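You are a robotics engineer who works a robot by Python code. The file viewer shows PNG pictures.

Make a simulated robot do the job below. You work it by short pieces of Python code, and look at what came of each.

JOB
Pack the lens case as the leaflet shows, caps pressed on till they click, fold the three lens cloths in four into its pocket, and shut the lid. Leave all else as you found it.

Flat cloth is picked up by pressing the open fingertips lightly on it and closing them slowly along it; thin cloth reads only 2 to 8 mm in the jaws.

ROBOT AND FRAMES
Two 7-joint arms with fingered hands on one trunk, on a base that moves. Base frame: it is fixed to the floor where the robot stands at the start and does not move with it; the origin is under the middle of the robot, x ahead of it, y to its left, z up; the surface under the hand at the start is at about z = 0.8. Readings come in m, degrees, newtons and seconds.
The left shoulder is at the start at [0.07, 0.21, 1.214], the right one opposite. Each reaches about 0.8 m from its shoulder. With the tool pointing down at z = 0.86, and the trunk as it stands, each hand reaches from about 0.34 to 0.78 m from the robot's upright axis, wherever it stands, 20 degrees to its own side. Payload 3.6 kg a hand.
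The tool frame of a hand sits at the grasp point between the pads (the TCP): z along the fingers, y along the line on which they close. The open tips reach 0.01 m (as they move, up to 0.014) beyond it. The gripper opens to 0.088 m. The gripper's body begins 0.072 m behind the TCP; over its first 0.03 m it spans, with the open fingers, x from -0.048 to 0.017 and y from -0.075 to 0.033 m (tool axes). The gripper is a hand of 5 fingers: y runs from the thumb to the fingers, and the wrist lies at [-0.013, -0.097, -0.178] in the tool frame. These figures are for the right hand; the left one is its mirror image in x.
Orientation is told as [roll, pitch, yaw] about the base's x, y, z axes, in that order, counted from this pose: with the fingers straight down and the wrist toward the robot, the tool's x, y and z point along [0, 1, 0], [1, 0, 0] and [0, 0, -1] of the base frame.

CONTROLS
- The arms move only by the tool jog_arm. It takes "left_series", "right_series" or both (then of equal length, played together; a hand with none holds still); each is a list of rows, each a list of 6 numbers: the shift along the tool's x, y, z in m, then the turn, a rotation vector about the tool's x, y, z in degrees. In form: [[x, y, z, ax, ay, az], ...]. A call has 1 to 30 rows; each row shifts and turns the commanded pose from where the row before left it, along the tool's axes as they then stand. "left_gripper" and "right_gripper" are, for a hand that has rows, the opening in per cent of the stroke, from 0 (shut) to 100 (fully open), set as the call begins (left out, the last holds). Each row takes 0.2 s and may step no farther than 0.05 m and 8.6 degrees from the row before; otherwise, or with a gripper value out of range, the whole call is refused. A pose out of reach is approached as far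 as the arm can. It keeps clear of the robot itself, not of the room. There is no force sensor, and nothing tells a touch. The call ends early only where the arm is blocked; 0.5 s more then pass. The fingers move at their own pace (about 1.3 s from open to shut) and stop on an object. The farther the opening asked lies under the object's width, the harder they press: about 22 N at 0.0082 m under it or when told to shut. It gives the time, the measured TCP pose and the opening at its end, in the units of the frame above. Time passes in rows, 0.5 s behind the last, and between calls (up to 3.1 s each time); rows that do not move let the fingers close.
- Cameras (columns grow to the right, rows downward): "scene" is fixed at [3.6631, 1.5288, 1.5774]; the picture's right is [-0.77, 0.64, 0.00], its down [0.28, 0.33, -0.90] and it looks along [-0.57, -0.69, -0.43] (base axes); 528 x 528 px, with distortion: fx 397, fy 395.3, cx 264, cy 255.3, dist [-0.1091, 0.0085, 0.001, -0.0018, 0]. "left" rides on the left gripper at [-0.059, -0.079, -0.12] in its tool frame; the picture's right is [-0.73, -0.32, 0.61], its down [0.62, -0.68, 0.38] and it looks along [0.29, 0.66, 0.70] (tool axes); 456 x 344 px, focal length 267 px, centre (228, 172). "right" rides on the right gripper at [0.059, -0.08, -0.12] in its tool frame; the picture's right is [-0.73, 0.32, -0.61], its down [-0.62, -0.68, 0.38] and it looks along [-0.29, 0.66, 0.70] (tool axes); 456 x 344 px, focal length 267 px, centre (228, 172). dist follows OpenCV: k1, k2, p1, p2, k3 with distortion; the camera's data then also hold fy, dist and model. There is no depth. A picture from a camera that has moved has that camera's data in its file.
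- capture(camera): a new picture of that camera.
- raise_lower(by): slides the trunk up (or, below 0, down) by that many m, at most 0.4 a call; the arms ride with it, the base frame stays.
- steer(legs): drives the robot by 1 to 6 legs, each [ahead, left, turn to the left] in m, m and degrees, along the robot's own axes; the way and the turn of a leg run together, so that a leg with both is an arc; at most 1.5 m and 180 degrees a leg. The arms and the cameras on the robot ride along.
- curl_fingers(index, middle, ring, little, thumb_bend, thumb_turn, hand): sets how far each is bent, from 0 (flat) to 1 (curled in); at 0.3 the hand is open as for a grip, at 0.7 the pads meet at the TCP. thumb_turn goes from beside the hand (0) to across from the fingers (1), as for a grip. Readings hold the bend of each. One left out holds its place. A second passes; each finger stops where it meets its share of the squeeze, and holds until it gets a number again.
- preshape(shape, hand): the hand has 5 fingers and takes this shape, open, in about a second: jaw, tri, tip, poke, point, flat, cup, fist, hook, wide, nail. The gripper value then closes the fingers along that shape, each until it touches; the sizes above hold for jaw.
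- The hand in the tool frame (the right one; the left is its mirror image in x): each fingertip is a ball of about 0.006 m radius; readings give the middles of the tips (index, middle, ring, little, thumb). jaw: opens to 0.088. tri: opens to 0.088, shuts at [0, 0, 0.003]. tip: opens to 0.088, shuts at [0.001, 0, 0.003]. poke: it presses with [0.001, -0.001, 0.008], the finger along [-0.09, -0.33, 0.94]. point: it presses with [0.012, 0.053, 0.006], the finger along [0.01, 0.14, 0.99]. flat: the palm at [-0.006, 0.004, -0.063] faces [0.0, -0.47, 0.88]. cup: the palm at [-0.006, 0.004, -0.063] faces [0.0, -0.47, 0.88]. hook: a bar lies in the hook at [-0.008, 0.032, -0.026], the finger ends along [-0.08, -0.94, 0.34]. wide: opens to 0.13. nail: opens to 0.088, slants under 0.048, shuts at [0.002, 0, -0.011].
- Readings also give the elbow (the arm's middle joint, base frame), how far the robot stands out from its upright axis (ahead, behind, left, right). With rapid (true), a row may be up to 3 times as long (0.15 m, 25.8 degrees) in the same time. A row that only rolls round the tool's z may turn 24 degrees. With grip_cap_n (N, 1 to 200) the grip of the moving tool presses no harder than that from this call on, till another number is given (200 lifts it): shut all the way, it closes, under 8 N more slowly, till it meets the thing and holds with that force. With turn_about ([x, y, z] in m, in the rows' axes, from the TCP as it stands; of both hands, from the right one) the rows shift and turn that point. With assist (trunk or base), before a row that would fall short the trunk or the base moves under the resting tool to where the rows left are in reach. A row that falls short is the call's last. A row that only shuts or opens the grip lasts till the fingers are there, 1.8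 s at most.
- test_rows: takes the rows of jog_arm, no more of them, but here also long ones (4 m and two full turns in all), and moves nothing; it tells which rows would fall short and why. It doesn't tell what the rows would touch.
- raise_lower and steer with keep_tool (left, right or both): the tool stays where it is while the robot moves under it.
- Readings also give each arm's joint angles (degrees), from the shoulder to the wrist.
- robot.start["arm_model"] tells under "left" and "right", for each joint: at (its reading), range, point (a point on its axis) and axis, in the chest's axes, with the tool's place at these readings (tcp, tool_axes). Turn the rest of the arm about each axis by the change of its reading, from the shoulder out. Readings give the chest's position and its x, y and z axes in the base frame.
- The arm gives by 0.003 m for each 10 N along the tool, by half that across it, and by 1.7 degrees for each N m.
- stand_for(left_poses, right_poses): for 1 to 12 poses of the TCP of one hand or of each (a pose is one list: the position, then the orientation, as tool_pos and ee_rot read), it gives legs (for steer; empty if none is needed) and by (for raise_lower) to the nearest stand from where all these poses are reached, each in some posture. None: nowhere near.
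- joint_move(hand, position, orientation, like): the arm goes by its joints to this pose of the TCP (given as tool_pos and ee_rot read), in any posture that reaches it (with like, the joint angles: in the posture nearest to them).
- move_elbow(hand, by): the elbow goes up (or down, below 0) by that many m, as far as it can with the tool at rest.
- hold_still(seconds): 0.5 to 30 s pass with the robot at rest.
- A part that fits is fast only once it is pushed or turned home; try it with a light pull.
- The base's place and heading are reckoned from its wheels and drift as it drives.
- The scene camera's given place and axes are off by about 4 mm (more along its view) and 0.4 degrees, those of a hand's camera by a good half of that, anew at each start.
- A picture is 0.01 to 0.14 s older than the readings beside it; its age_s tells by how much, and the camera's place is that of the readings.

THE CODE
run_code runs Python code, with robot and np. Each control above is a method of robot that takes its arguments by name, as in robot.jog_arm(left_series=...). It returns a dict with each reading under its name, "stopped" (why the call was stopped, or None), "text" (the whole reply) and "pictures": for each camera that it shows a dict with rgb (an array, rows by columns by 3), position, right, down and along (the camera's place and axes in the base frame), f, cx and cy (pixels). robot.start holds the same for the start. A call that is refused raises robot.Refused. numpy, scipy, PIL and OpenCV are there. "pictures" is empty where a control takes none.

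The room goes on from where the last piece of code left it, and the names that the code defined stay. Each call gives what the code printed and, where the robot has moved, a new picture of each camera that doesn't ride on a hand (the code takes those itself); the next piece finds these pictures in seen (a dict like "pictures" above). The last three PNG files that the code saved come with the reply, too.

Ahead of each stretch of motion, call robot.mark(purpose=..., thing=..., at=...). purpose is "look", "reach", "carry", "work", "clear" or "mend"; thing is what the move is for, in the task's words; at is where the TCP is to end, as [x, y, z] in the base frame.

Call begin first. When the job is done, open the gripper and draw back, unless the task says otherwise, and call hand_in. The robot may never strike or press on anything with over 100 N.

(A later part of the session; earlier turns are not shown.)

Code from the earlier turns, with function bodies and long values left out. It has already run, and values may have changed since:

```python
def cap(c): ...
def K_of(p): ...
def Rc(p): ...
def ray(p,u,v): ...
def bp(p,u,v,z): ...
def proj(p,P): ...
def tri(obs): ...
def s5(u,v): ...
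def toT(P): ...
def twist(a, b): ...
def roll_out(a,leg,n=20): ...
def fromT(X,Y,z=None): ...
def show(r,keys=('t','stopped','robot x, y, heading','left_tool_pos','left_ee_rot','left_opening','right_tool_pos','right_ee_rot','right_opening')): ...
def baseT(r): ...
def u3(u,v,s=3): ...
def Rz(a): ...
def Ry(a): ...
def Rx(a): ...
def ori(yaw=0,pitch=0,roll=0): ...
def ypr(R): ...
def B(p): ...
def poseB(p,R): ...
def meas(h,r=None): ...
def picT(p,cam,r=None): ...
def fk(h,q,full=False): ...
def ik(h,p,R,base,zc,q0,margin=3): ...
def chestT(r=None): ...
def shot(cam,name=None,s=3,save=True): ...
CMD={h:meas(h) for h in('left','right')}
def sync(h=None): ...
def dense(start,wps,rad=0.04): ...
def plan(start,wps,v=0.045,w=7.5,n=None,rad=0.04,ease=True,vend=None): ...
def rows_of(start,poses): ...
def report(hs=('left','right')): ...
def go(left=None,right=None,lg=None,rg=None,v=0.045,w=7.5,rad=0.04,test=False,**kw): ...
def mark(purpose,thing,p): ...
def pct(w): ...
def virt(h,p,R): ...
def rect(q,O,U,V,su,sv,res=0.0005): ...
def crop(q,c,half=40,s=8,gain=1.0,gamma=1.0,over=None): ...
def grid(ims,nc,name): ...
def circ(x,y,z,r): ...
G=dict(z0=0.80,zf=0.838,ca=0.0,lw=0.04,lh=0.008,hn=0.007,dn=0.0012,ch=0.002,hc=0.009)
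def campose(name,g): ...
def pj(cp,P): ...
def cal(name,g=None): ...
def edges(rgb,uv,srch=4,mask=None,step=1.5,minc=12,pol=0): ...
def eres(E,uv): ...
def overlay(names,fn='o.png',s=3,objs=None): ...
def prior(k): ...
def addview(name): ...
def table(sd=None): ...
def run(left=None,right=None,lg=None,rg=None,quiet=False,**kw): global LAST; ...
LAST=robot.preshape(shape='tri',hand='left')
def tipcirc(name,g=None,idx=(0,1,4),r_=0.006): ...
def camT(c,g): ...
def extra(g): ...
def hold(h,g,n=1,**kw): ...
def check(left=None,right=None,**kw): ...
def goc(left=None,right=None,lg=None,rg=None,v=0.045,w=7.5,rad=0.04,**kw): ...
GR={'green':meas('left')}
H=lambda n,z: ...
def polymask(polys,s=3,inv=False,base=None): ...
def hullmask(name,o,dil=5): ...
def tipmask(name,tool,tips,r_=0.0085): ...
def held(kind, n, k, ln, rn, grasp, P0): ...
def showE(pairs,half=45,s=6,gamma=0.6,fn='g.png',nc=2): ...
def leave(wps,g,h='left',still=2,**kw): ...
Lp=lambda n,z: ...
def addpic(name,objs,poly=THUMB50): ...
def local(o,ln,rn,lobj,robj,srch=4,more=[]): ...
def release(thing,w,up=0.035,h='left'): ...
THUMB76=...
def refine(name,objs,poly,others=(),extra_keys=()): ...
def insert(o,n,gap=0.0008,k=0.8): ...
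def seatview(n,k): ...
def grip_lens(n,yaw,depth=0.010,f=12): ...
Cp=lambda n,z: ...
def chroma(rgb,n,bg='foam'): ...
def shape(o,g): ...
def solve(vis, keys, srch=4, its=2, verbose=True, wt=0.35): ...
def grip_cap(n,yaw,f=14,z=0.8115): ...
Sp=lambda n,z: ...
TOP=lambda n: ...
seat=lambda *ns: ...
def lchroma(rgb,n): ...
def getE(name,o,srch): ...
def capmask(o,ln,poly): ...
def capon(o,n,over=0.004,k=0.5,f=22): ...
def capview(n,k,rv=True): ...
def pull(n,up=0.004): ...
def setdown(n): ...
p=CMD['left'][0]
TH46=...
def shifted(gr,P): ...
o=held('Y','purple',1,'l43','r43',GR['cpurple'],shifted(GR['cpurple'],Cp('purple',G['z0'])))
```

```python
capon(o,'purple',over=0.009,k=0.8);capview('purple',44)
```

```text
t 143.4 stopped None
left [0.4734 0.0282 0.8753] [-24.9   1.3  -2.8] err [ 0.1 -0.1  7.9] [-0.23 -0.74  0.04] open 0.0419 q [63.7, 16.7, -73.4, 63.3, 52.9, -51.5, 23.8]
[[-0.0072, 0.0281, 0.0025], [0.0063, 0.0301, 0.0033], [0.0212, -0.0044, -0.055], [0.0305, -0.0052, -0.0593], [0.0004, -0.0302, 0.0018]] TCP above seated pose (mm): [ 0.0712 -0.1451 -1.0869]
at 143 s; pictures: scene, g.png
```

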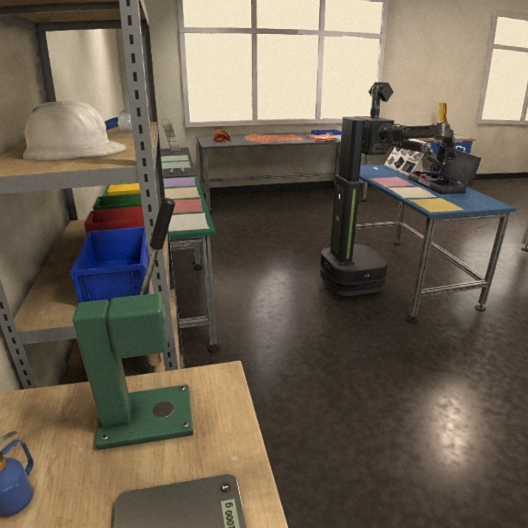

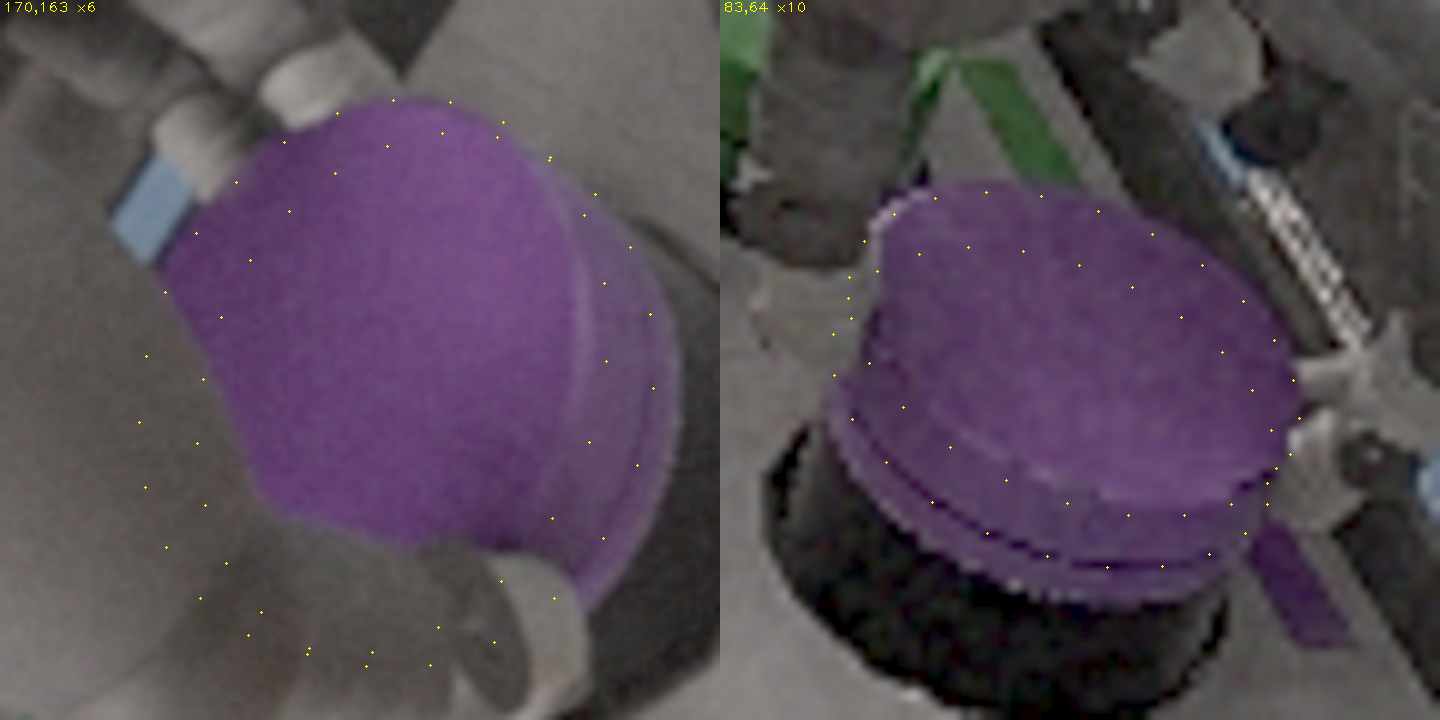

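```python
pull('purple');capview('purple',45)
```

```text
t 144.4 stopped None
left [0.4734 0.0291 0.8792] [-24.9   1.8  -2.8] err [ 0.   0.8 -1.2] [-0.02 -0.28  0.04] open 0.0417 q [64.1, 17.3, -73.1, 64.7, 52.8, -52.9, 24.4]
[[-0.0072, 0.0281, 0.0025], [0.0063, 0.0301, 0.0033], [0.0212, -0.0044, -0.055], [0.0305, -0.0052, -0.0593], [0.0007, -0.0309, 0.0029]] [0.0259 0.8387 2.8131]
at 144 s; pictures: scene, g.png
```

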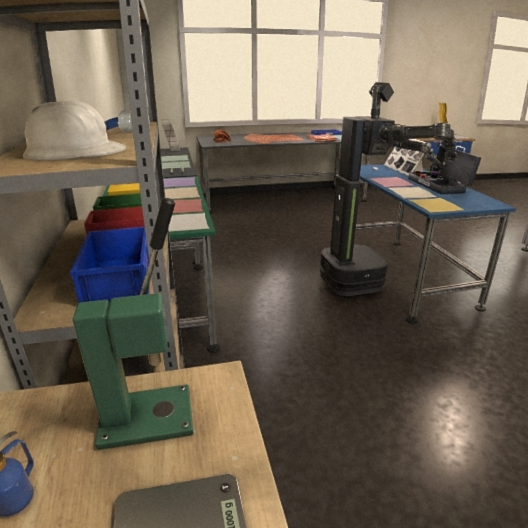

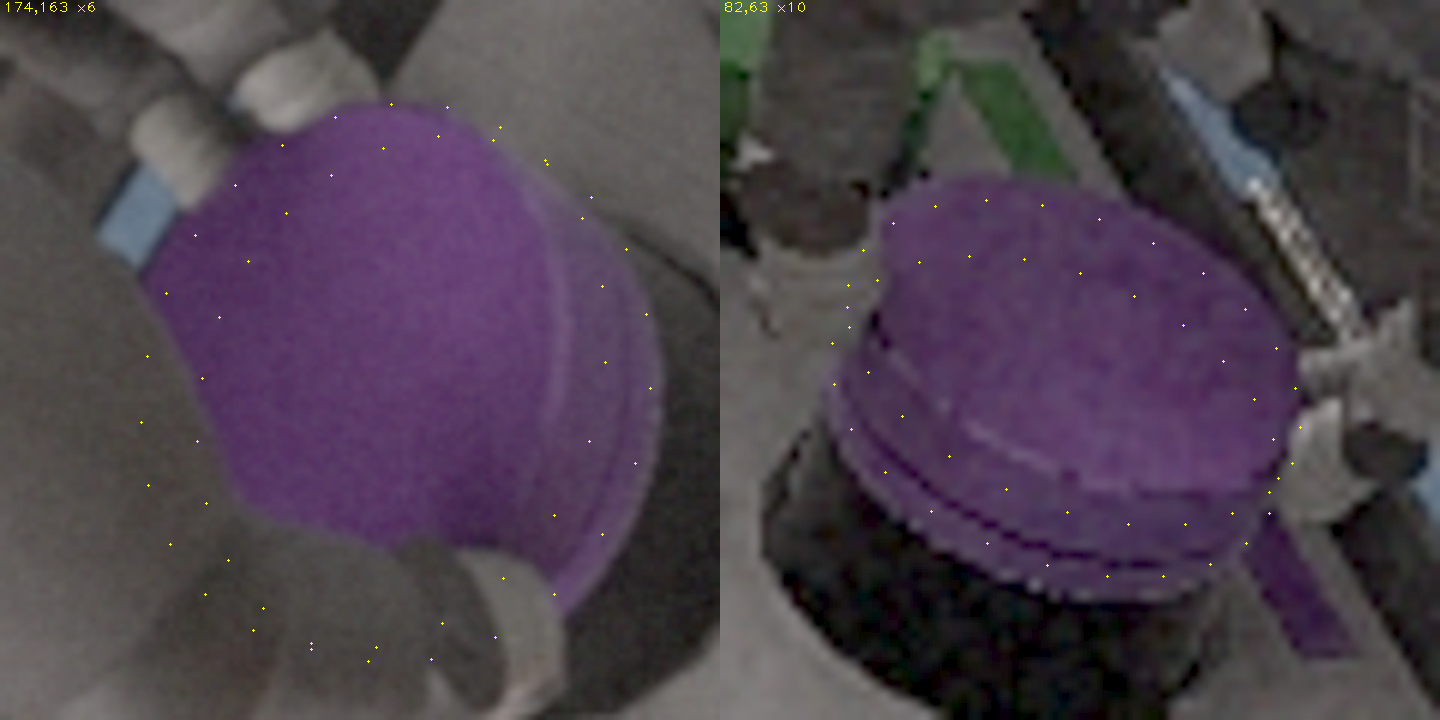

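```python
setdown('purple')
release('purple cap',0.064,up=0.035)
l46=shot('left','l46',save=False)
mark('reach','orange cap',Cp('orange',0.812))
goc(left=[((0.39,0.10,0.92),ori(-18),0.04),((0.2,0.36,0.9),ori(0),0.1),(Cp('orange',0.868),ori(5),0.03),(Cp('orange',0.838),ori(5))],lg=pct(0.07))
l47=shot('left','l47',save=False)
refine('l47',['Corange','Cwhite'],THUMB76)
grip_cap('orange',5)
l48=shot('left','l48',save=False);r48=shot('right','r48',save=False)
grid([crop(cal('l48'),Cp('orange',0.81),75,4,gamma=0.7,over=[(shape('Corange',G)[::2],(255,255,0))]),crop(cal('l46'),Sp('purple',0.875),60,5,gamma=0.6),crop(cal('r48'),Sp('purple',0.87),37,8,gamma=0.6)],3,'g.png')
```

```text
t 145.0 stopped None
left [0.473  0.0286 0.8771] [-24.9   1.8  -2.8] err [-0.3  0.3  1.2] [-0.02 -0.28  0.04] open 0.0417 q [63.8, 17.0, -73.1, 64.2, 52.7, -52.5, 24.2]
t 147.1 stopped None
left [0.4738 0.029  0.9103] [-24.9   1.9  -2.8] err [ 0.8  0.4 -1.8] [ 0.04  0.09 -0.  ] open 0.064 q [66.2, 18.3, -71.7, 67.6, 53.8, -56.8, 24.9]
t 151.6 stopped None
left [0.0692 0.5272 0.8392] [5.  0.2 0. ] err [-0.3 -0.3  1.2] [-0.02  0.2   0.  ] open 0.0692 q [61.5, 114.3, -115.9, 111.0, 8.1, -1.9, 75.4]
l2 Cwhite:28/0.21 Corange:38/0.12
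l3 Cwhite:14/0.19
l11 Cwhite:107/0.20
l23 Corange:43/0.08
l47 Corange:124/0.20 Cwhite:89/0.56
{'Corangex': (69.6, 0.2), 'Corangey': (527.2, 0.2), 'Coranger': (24.7, 0.1), 'Cwhitex': (221.9, 0.1), 'Cwhitey': (495.0, 0.1), 'Cwhiter': (22.5, 0.1), 'vl47_0': (0.2, 0.3), 'vl47_1': (0.2, 0.2), 'vl47_2': (0.2, 0.3), 'vl47_3': (0.2, 0.9), 'vl47_4': (-0.1, 0.9), 'vl47_5': (-0.3, 0.9)}
t 152.5 stopped None
left [0.0696 0.5269 0.8118] [5.  0.2 0. ] err [ 0.  -0.3  0.3] [-0.02  0.2   0.  ] open 0.0692 q [73.0, 112.1, -127.4, 107.2, 6.1, -2.4, 74.5]
t 154.7 stopped None
left [0.0698 0.5269 0.8117] [5.  0.2 0. ] err [ 0.2 -0.3  0.2] [-0.02  0.2   0.  ] open 0.0404 q [73.0, 112.1, -127.4, 107.3, 6.2, -2.4, 74.5]
[[-0.0075, 0.026, 0.0025], [0.0066, 0.0266, 0.0029], [0.0208, -0.0063, -0.0522], [0.0314, -0.0063, -0.0582], [0.0003, -0.0286, 0.0031]]
at 155 s; pictures: scene, g.png
```

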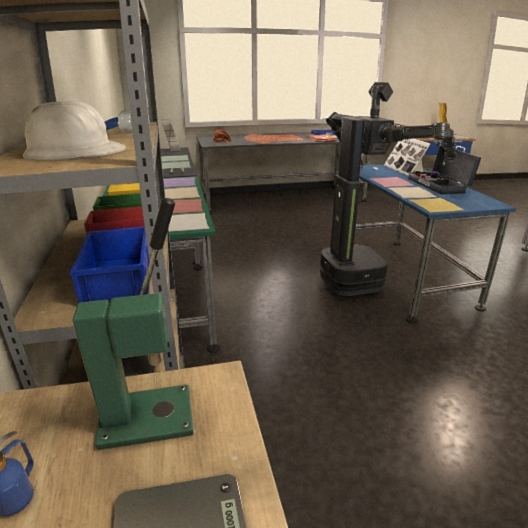

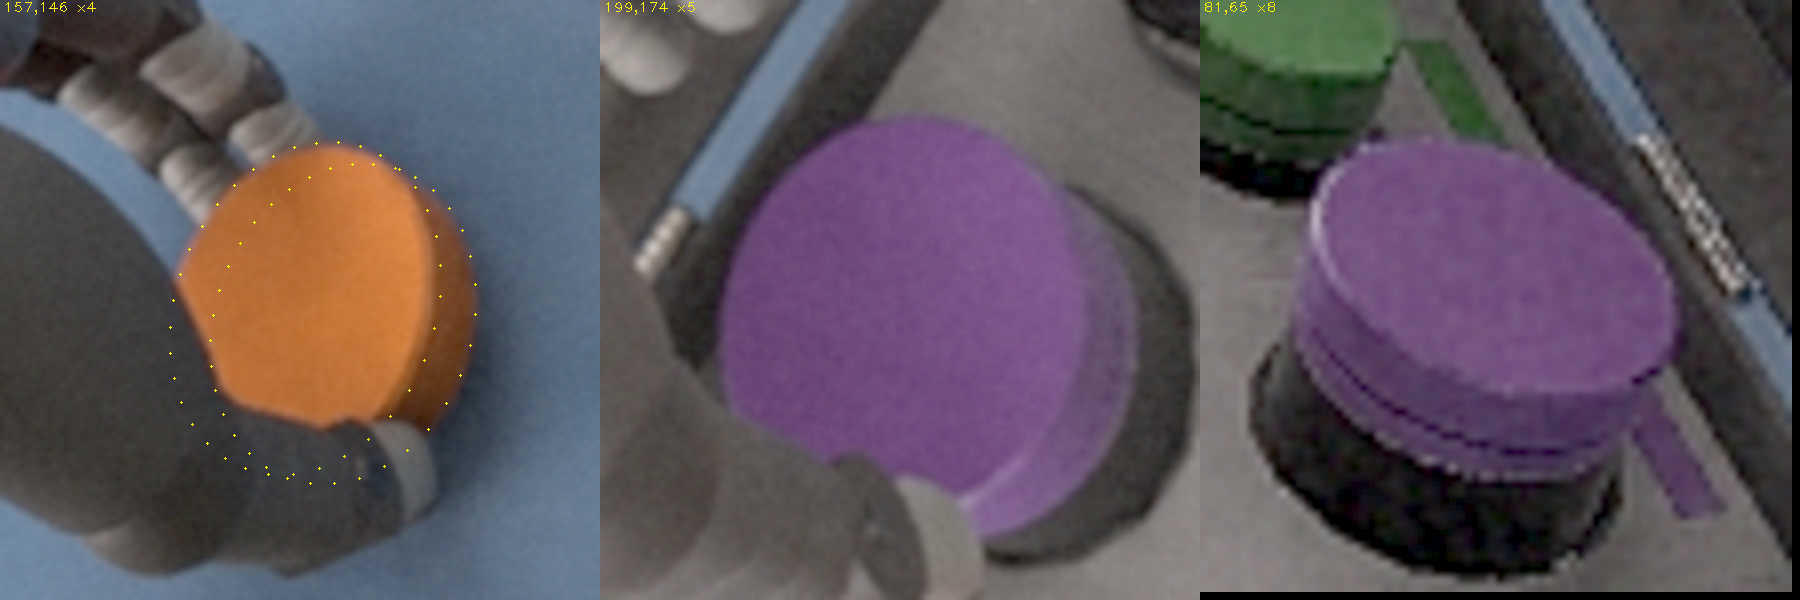

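```python
mark('carry','orange cap',Sp('orange',0.869))
sync('left');p=CMD['left'][0]
goc(left=[((p[0]+0.003,p[1]-0.003,0.87),ori(5),0.03),((0.27,0.25,0.912),ori(-8),0.08),(Sp('orange',0.917),ori(-15),0.017),(Sp('orange',TOP('orange')+0.031),ori(-15))])
print(LAST['left_fingertips'])
l49=shot('left','l49');r49=shot('right','r49',save=False)
TH40=[(0,480),(400,505),(500,530),(590,605),(625,665),(648,732),(720,750),(778,750),(812,800),(800,850),(700,890),(570,885),(380,775),(0,1032)]
o=held('Y','orange',1,'l49','r49',GR['corange'],shifted(GR['corange'],Cp('orange',G['z0'])));capmask(o,'l49',TH40)
vis=local(o,'l49','r49',seat('orange','white')+['Bred','Borange'],seat('orange','white')+['Bred','Borange','Bwhite'],srch=4,more=['Sorangex','Sorangey'])
print(Sp('orange',TOP('orange')))
showE([('l49',[o]+seat('orange')),('r49',[o]+seat('orange'))],half=65,s=6)
```

```text
t 158.9 stopped None
left [0.374  0.1078 0.8985] [-14.8  -0.3   0. ] err [-0.2 -0.1 -0.5] [-0.08 -0.29  0.2 ] open 0.0396 q [56.0, 40.1, -71.4, 104.5, 36.4, -66.0, 50.3]
[[-0.0079, 0.0253, 0.0045], [0.0066, 0.0266, 0.0029], [0.0217, -0.0054, -0.0548], [0.0304, -0.0058, -0.0586], [-0.0009, -0.0282, 0.0027]]
expected Yorange1 [0.3721 0.1086 0.8889] [-0.1277 -0.4834]
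l49 Yorange1:71/0.20 Torangeu:52/0.16 Toranged:54/0.19 Swhite:34/0.33 Twhiteu:39/0.17 Twhited:38/0.11 Bred:79/0.17
r49 Yorange1:32/0.21 Torangeu:16/0.27 Toranged:16/0.40 Swhite:31/0.09 Twhiteu:26/0.23 Twhited:26/0.20 Bred:46/0.12 Borange:42/0.07 Bwhite:39/0.10
Yorange1 [373.5, 109.6, 889.2] [ 2.5 -2.5] sd [0.5, 0.3, 0.5, 19.1, 17.8]
l49 [0.01, -0.18, 0.1, -0.22, -0.15, -0.28]
r49 [0.09, -0.02, -0.04, -0.17, -0.16, -0.17]
(0.3740130774769525, 0.1080497149906015, 0.8679852287059713)
at 159 s; pictures: scene, left.png, g.png
```

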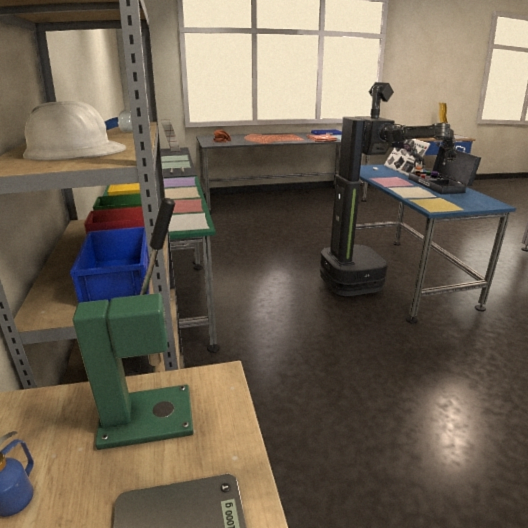

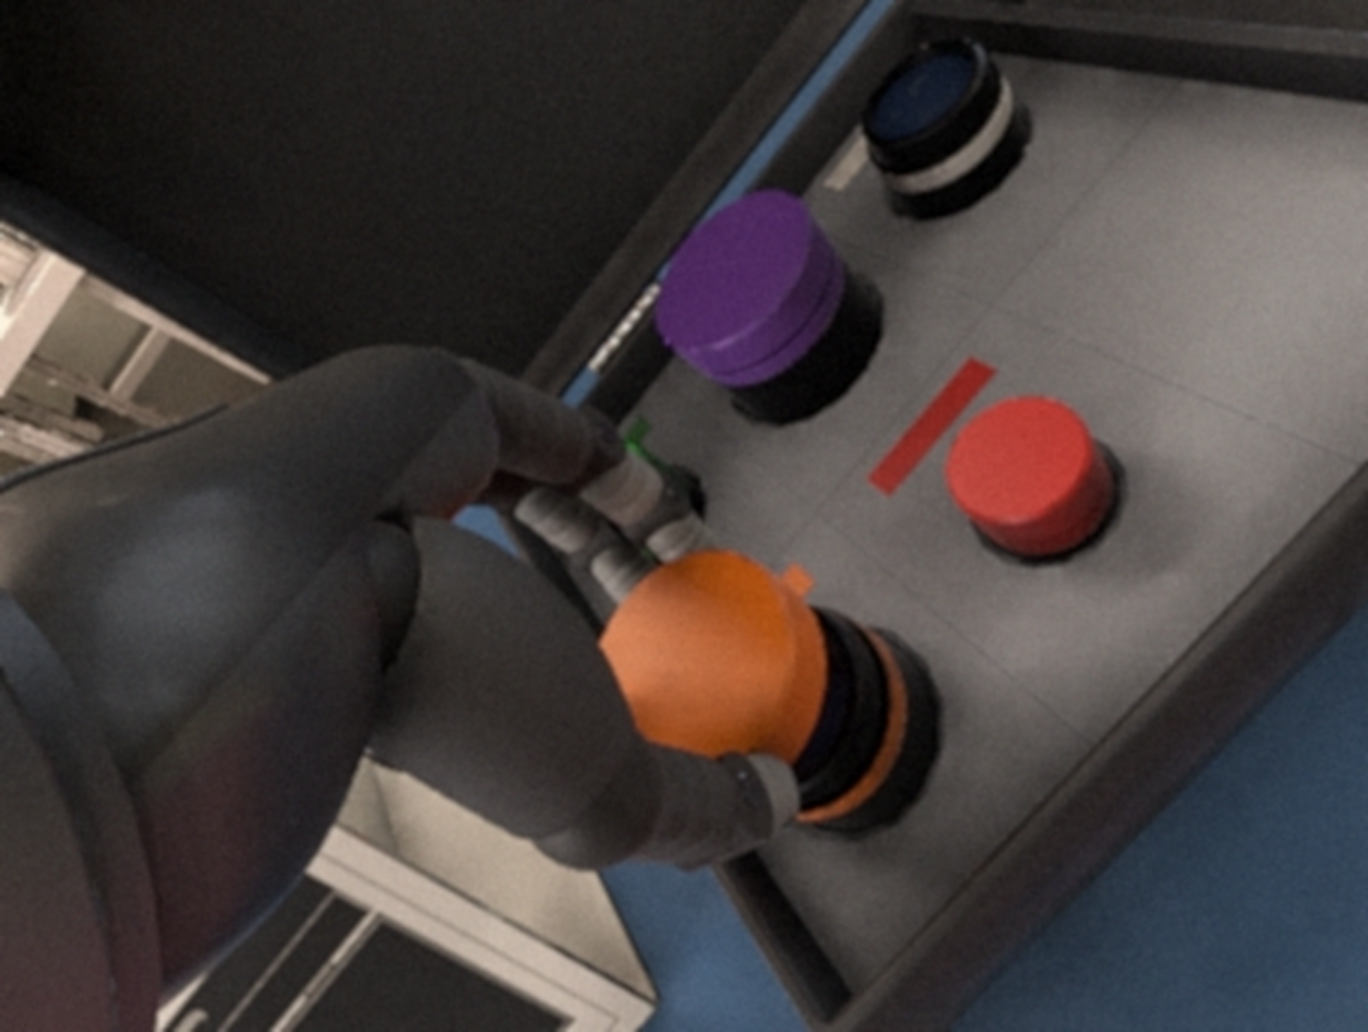

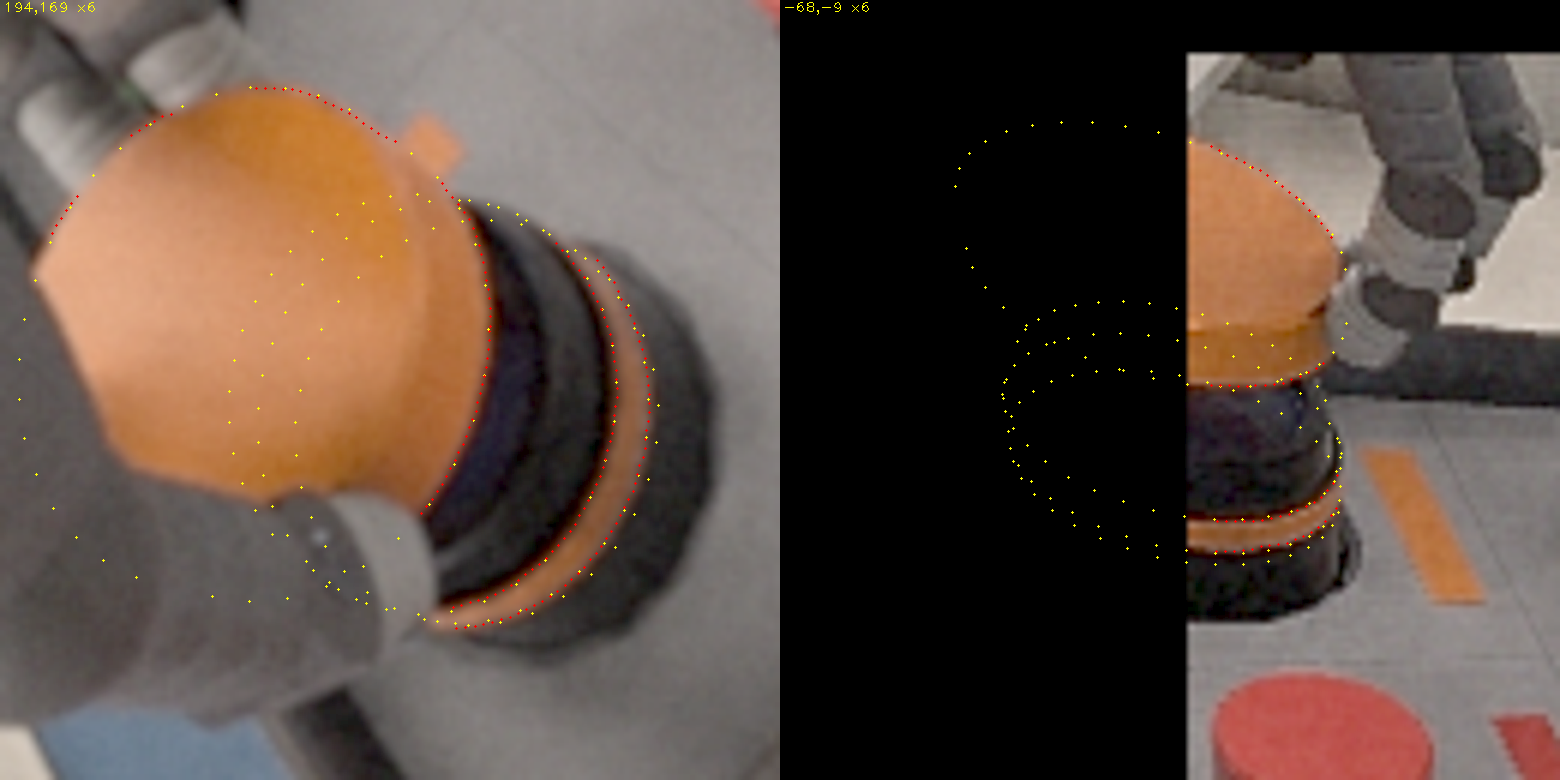

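```python
capon(o,'orange',over=0.009,k=0.7);capview('orange',50)
```

```text
t 161.1 stopped None
left [0.3757 0.106  0.8683] [-14.8   0.5  -2. ] err [ 0.8 -0.5  7.9] [ 0.03 -0.43  0.01] open 0.0371 q [54.3, 39.1, -73.2, 99.7, 36.5, -60.6, 50.0]
[[-0.0077, 0.0248, 0.003], [0.0069, 0.026, 0.0021], [0.0213, -0.0044, -0.0552], [0.0304, -0.0058, -0.0586], [-0.0006, -0.0277, 0.0016]] TCP above seated pose (mm): [ 0.8143 -0.4633 -1.0654]
at 161 s; pictures: scene, g.png
```

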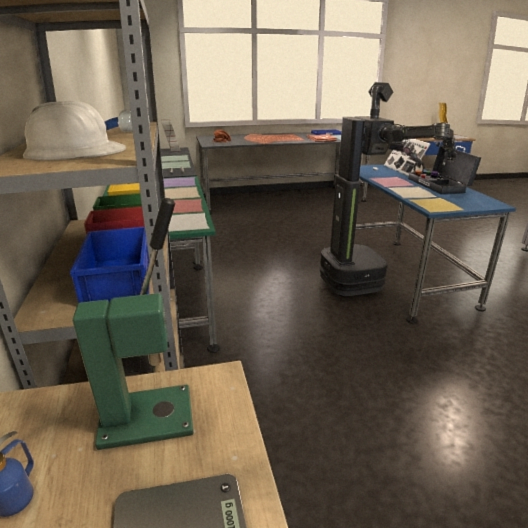

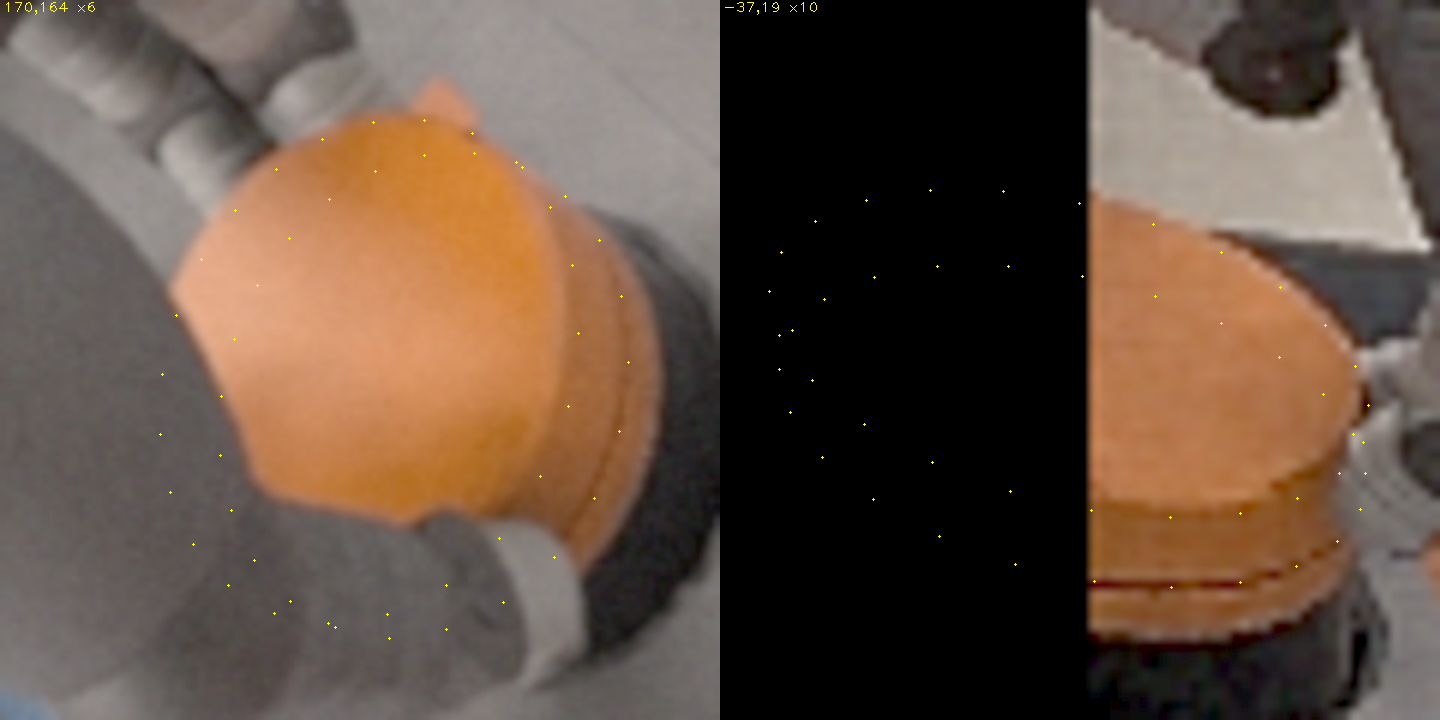

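```python
pull('orange',0.005);capview('orange',51)
```

```text
t 162.1 stopped None
left [0.3753 0.1074 0.8737] [-14.8   0.9  -1.9] err [ 0.5  0.9 -0.7] [ 0.22 -0.07  0.01] open 0.0363 q [54.7, 39.7, -72.8, 101.1, 37.1, -61.9, 50.1]
[[-0.0084, 0.0251, 0.0029], [0.0071, 0.0274, 0.004], [0.0213, -0.0044, -0.0552], [0.0304, -0.0058, -0.0586], [0.0007, -0.0279, 0.0021]] [0.4557 0.9228 4.3346]
at 162 s; pictures: scene, g.png
```

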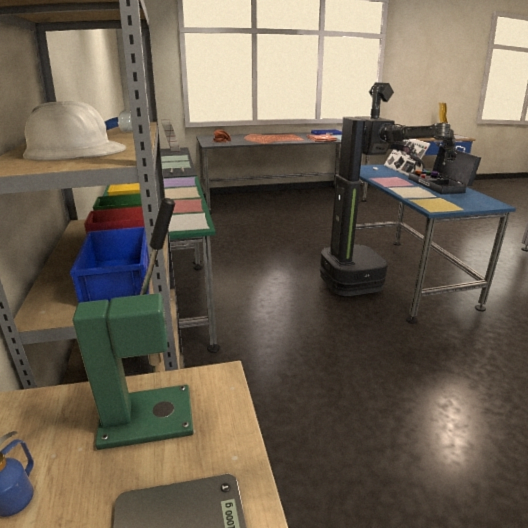

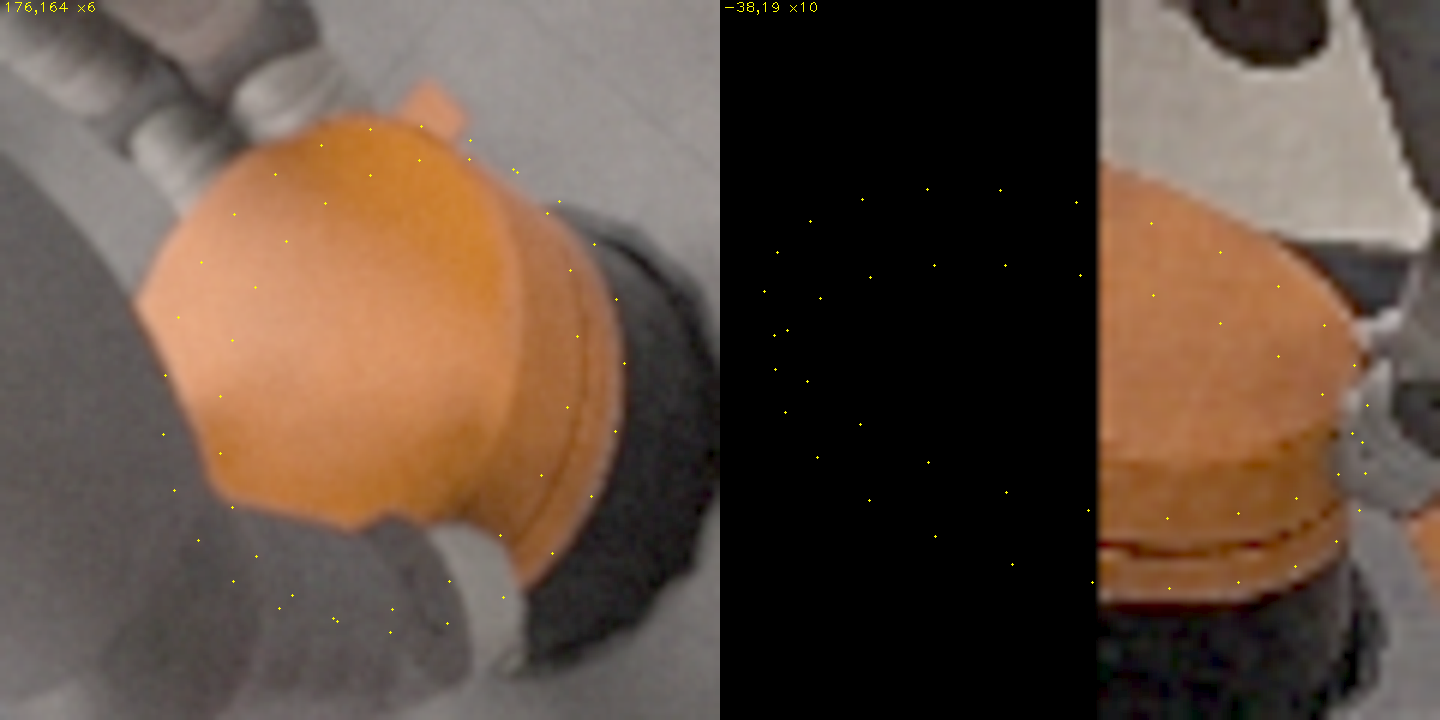

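```python
setdown('orange')
release('orange cap',0.058,up=0.035)
l52=shot('left','l52',save=False)
mark('reach','white cap',Cp('white',0.812))
G['Cwhiter']=G['Lwhiter']+0.0008
goc(left=[((0.32,0.2,0.912),ori(-8),0.04),(Cp('white',0.87),ori(10),0.035),(Cp('white',0.8115),ori(10))],lg=pct(0.066)) if False else None
goc(left=[((0.32,0.2,0.912),ori(-8),0.04),(Cp('white',0.87),ori(10),0.03),(Cp('white',0.835),ori(10))],lg=pct(0.066))
grip_cap('white',10)
l53=shot('left','l53',save=False);r53=shot('right','r53',save=False)
grid([crop(cal('l53'),Cp('white',0.81),75,4,gamma=0.7,over=[(shape('Cwhite',G)[::2],(255,255,0))]),crop(cal('l52'),Sp('orange',0.87),60,5,gamma=0.6),crop(cal('r53'),Sp('orange',0.86),37,8,gamma=0.6)],3,'g.png')
```

```text
t 162.8 stopped None
left [0.3753 0.107  0.8706] [-14.8   0.9  -1.9] err [0.5 0.5 1.7] [ 0.22 -0.07  0.01] open 0.0359 q [54.5, 39.4, -72.8, 100.5, 36.9, -61.4, 50.0]
t 164.9 stopped None
left [0.375  0.1067 0.9041] [-14.8   1.1  -2. ] err [-0.3 -0.3 -1.5] [-0.05  0.22  0.  ] open 0.0582 q [57.1, 40.3, -71.0, 103.6, 40.2, -65.7, 49.4]
t 168.4 stopped None
left [0.2225 0.4954 0.8344] [9.6 0.1 0.2] err [ 0.7  0.4 -0.6] [ 0.18  0.13 -0.4 ] open 0.0658 q [33.3, 93.3, -75.2, 103.6, 36.1, -19.8, 62.6]
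t 169.3 stopped None
left [0.222  0.4943 0.8112] [10.1  0.4 -0.3] err [ 0.1 -0.7 -0.3] [-0.37  0.34  0.1 ] open 0.0658 q [32.3, 90.3, -76.5, 100.6, 30.9, -18.5, 67.7]
t 171.6 stopped None
left [0.2219 0.4944 0.8115] [10.1  0.4 -0.3] err [ 0.  -0.6  0. ] [-0.37  0.34  0.1 ] open 0.035 q [32.3, 90.3, -76.5, 100.6, 30.9, -18.6, 67.7]
[[-0.0072, 0.023, 0.0024], [0.0066, 0.0232, 0.0039], [0.0205, -0.0053, -0.0522], [0.0301, -0.0067, -0.0568], [0.0002, -0.0267, 0.002]]
at 172 s; pictures: scene, g.png
```

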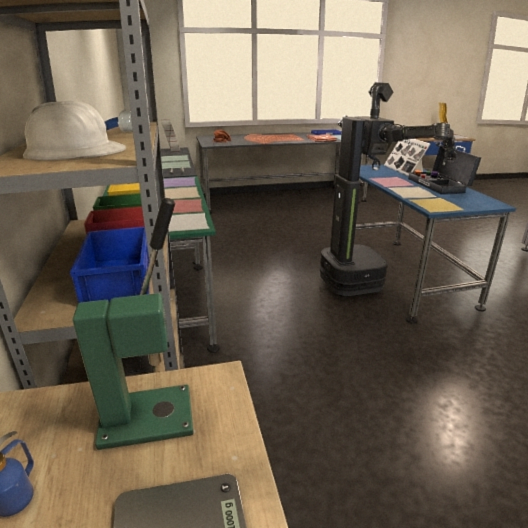

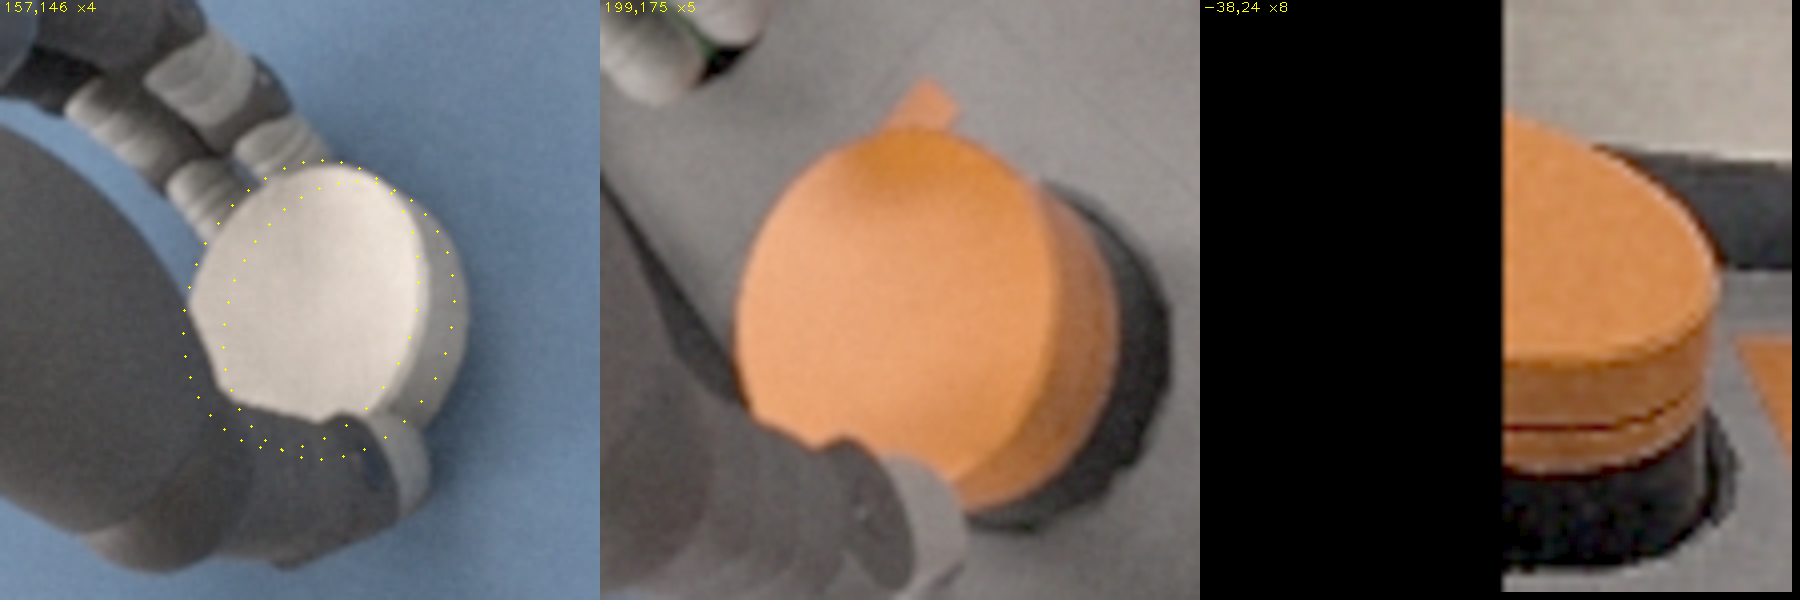

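```python
mark('carry','white cap',Sp('white',0.864))
sync('left');p=CMD['left'][0]
goc(left=[((p[0]+0.003,p[1]-0.003,0.87),ori(10),0.03),((0.29,0.2,0.915),ori(-12),0.08),((0.38,0.0,0.92),ori(-25),0.06),(Sp('white',0.915),ori(-28),0.018),(Sp('white',TOP('white')+0.031),ori(-28))])
print(LAST['left_fingertips'])
l54=shot('left','l54');r54=shot('right','r54',save=False)
TH35=[(0,480),(400,505),(500,530),(590,605),(622,665),(645,725),(715,740),(772,735),(805,785),(790,835),(700,875),(580,878),(380,775),(0,1032)]
o=held('Y','white',1,'l54','r54',GR['cwhite'],shifted(GR['cwhite'],Cp('white',G['z0'])));capmask(o,'l54',TH35)
vis=local(o,'l54','r54',seat('white')+['Bred'],seat('white')+['Bred','Borange','Bwhite'],srch=4,more=['Swhitex','Swhitey'])
print(Sp('white',TOP('white')))
showE([('l54',[o]+seat('white')),('r54',[o]+seat('white'))],half=60,s=6)
```

```text
t 175.6 stopped None
left [ 0.4714 -0.0451  0.8937] [-27.9   0.    0.3] err [ 1.1 -1.5 -0.3] [ 0.27 -0.14  0.1 ] open 0.0333 q [65.2, 6.8, -72.9, 59.6, 46.0, -54.6, 26.5]
[[-0.0084, 0.0226, 0.0038], [0.0072, 0.0217, 0.0031], [0.0215, -0.0043, -0.0553], [0.0313, -0.0037, -0.0591], [-0.0005, -0.0264, 0.0034]]
expected Ywhite1 [ 0.47   -0.0436  0.8843] [ 0.3431 -0.6342]
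l54 Ywhite1:73/0.14 Twhiteu:46/0.15 Twhited:47/0.13
r54 Ywhite1:50/0.17 Twhiteu:26/0.31 Twhited:26/0.12 Bred:46/0.08 Borange:42/0.13 Bwhite:17/0.05
Ywhite1 [468.3, -44.3, 884.9] [ 3.  -3.8] sd [0.6, 0.4, 0.6, 22.4, 20.5]
l54 [-0.02, -0.32, -0.1, -0.31, 0.09, -0.2]
r54 [0.12, 0.22, 0.08, 0.33, -0.29, 0.09]
(0.4704294536400461, -0.04354690416914627, 0.8630280444860718)
at 176 s; pictures: scene, left.png, g.png
```

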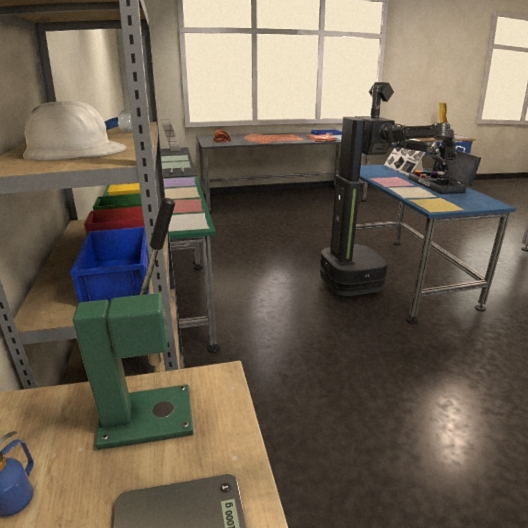

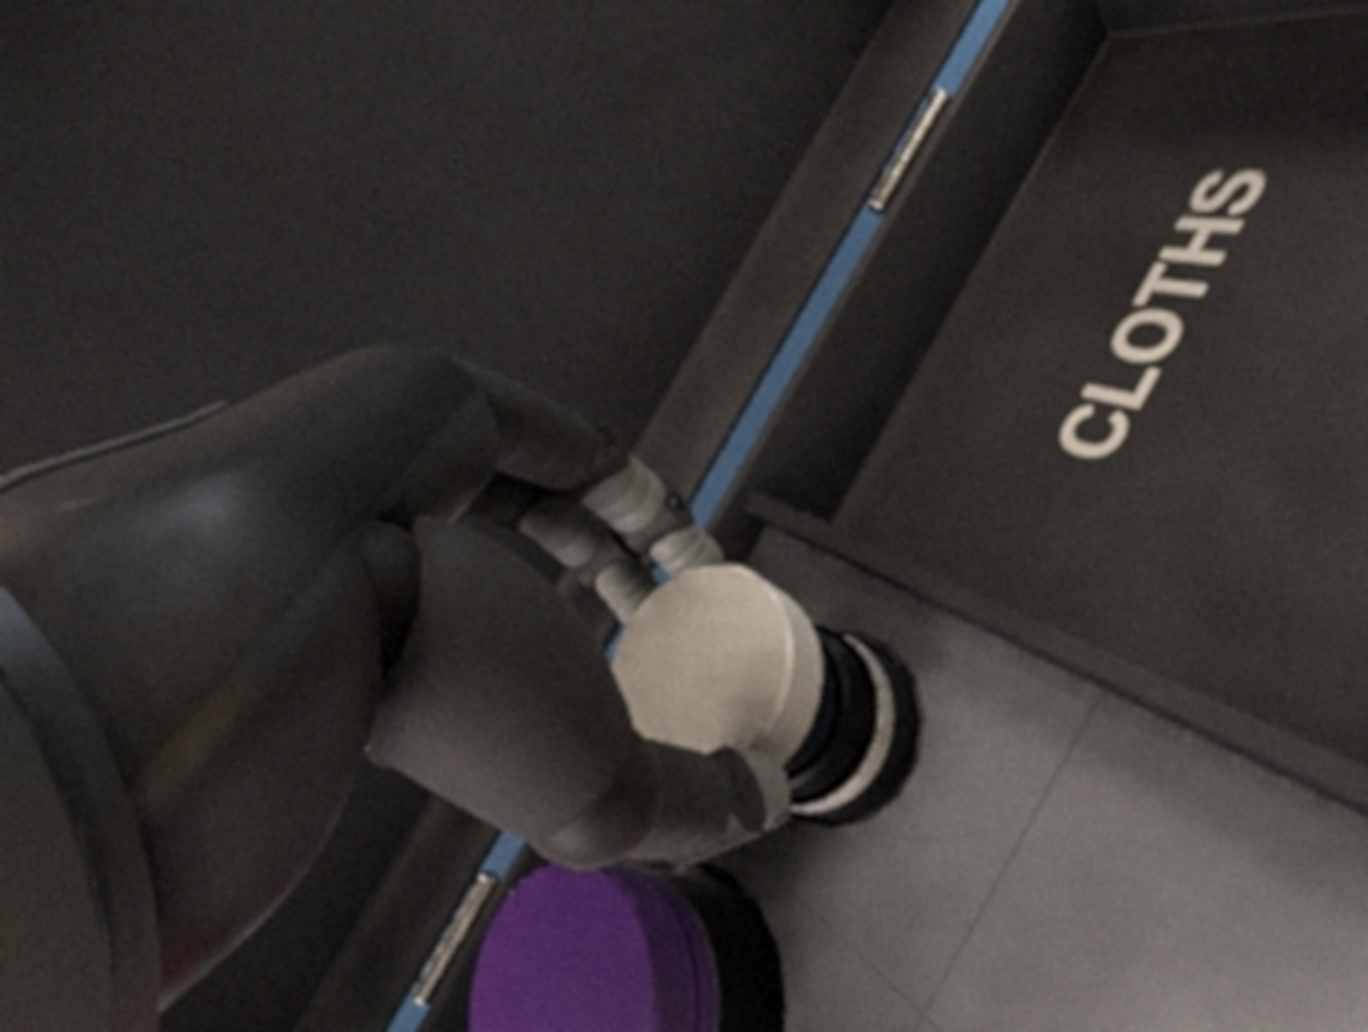

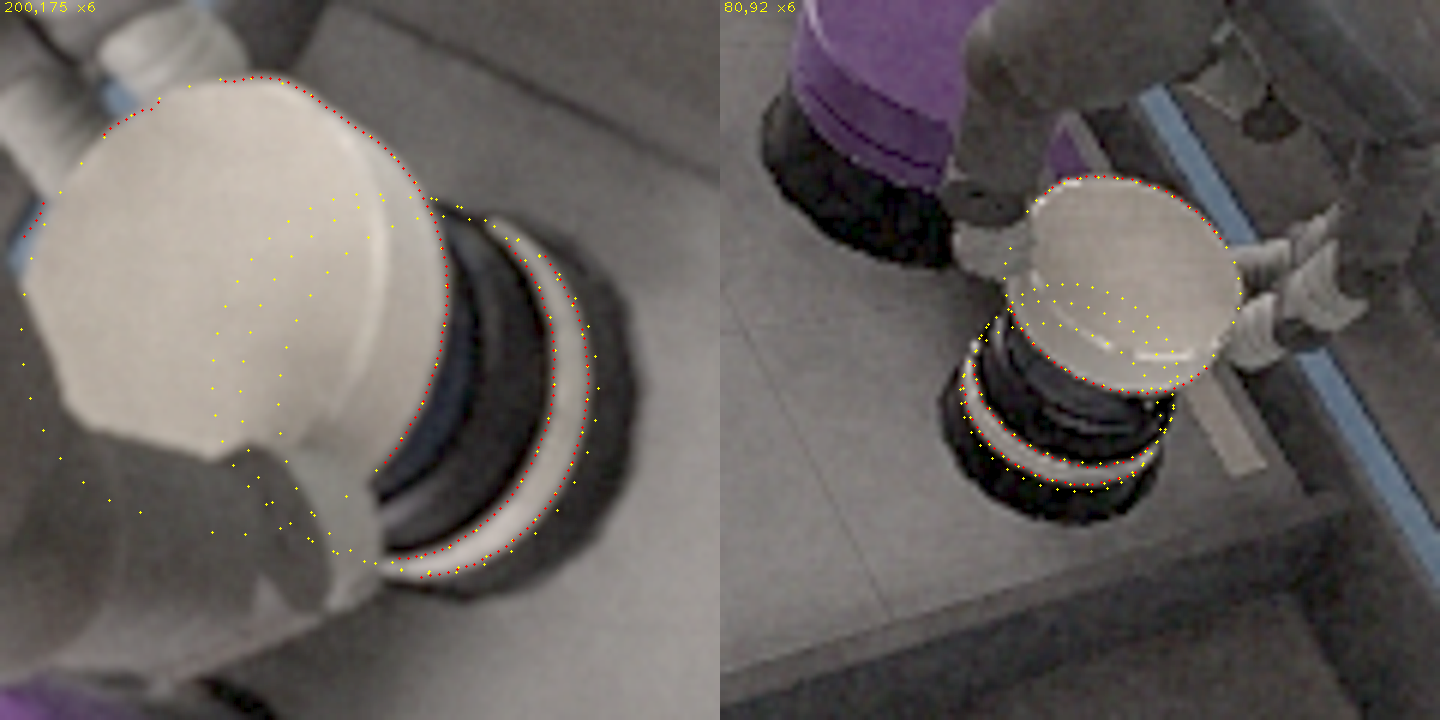

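```python
capon(o,'white',over=0.009,k=0.55);capview('white',55)
```

```text
t 177.8 stopped None
left [ 0.4746 -0.0439  0.8619] [-28.    0.8  -1.9] err [0.8 0.2 7.1] [ 0.06 -0.38 -0.08] open 0.0304 q [63.0, 3.7, -71.9, 50.7, 49.0, -49.5, 20.7]
[[-0.0073, 0.0207, 0.0034], [0.0083, 0.0194, 0.0029], [0.0215, -0.0043, -0.0553], [0.0313, -0.0037, -0.0591], [0.0005, -0.026, 0.0014]] TCP above seated pose (mm): [ 0.7916  0.1757 -1.8575]
at 178 s; pictures: scene, g.png
```

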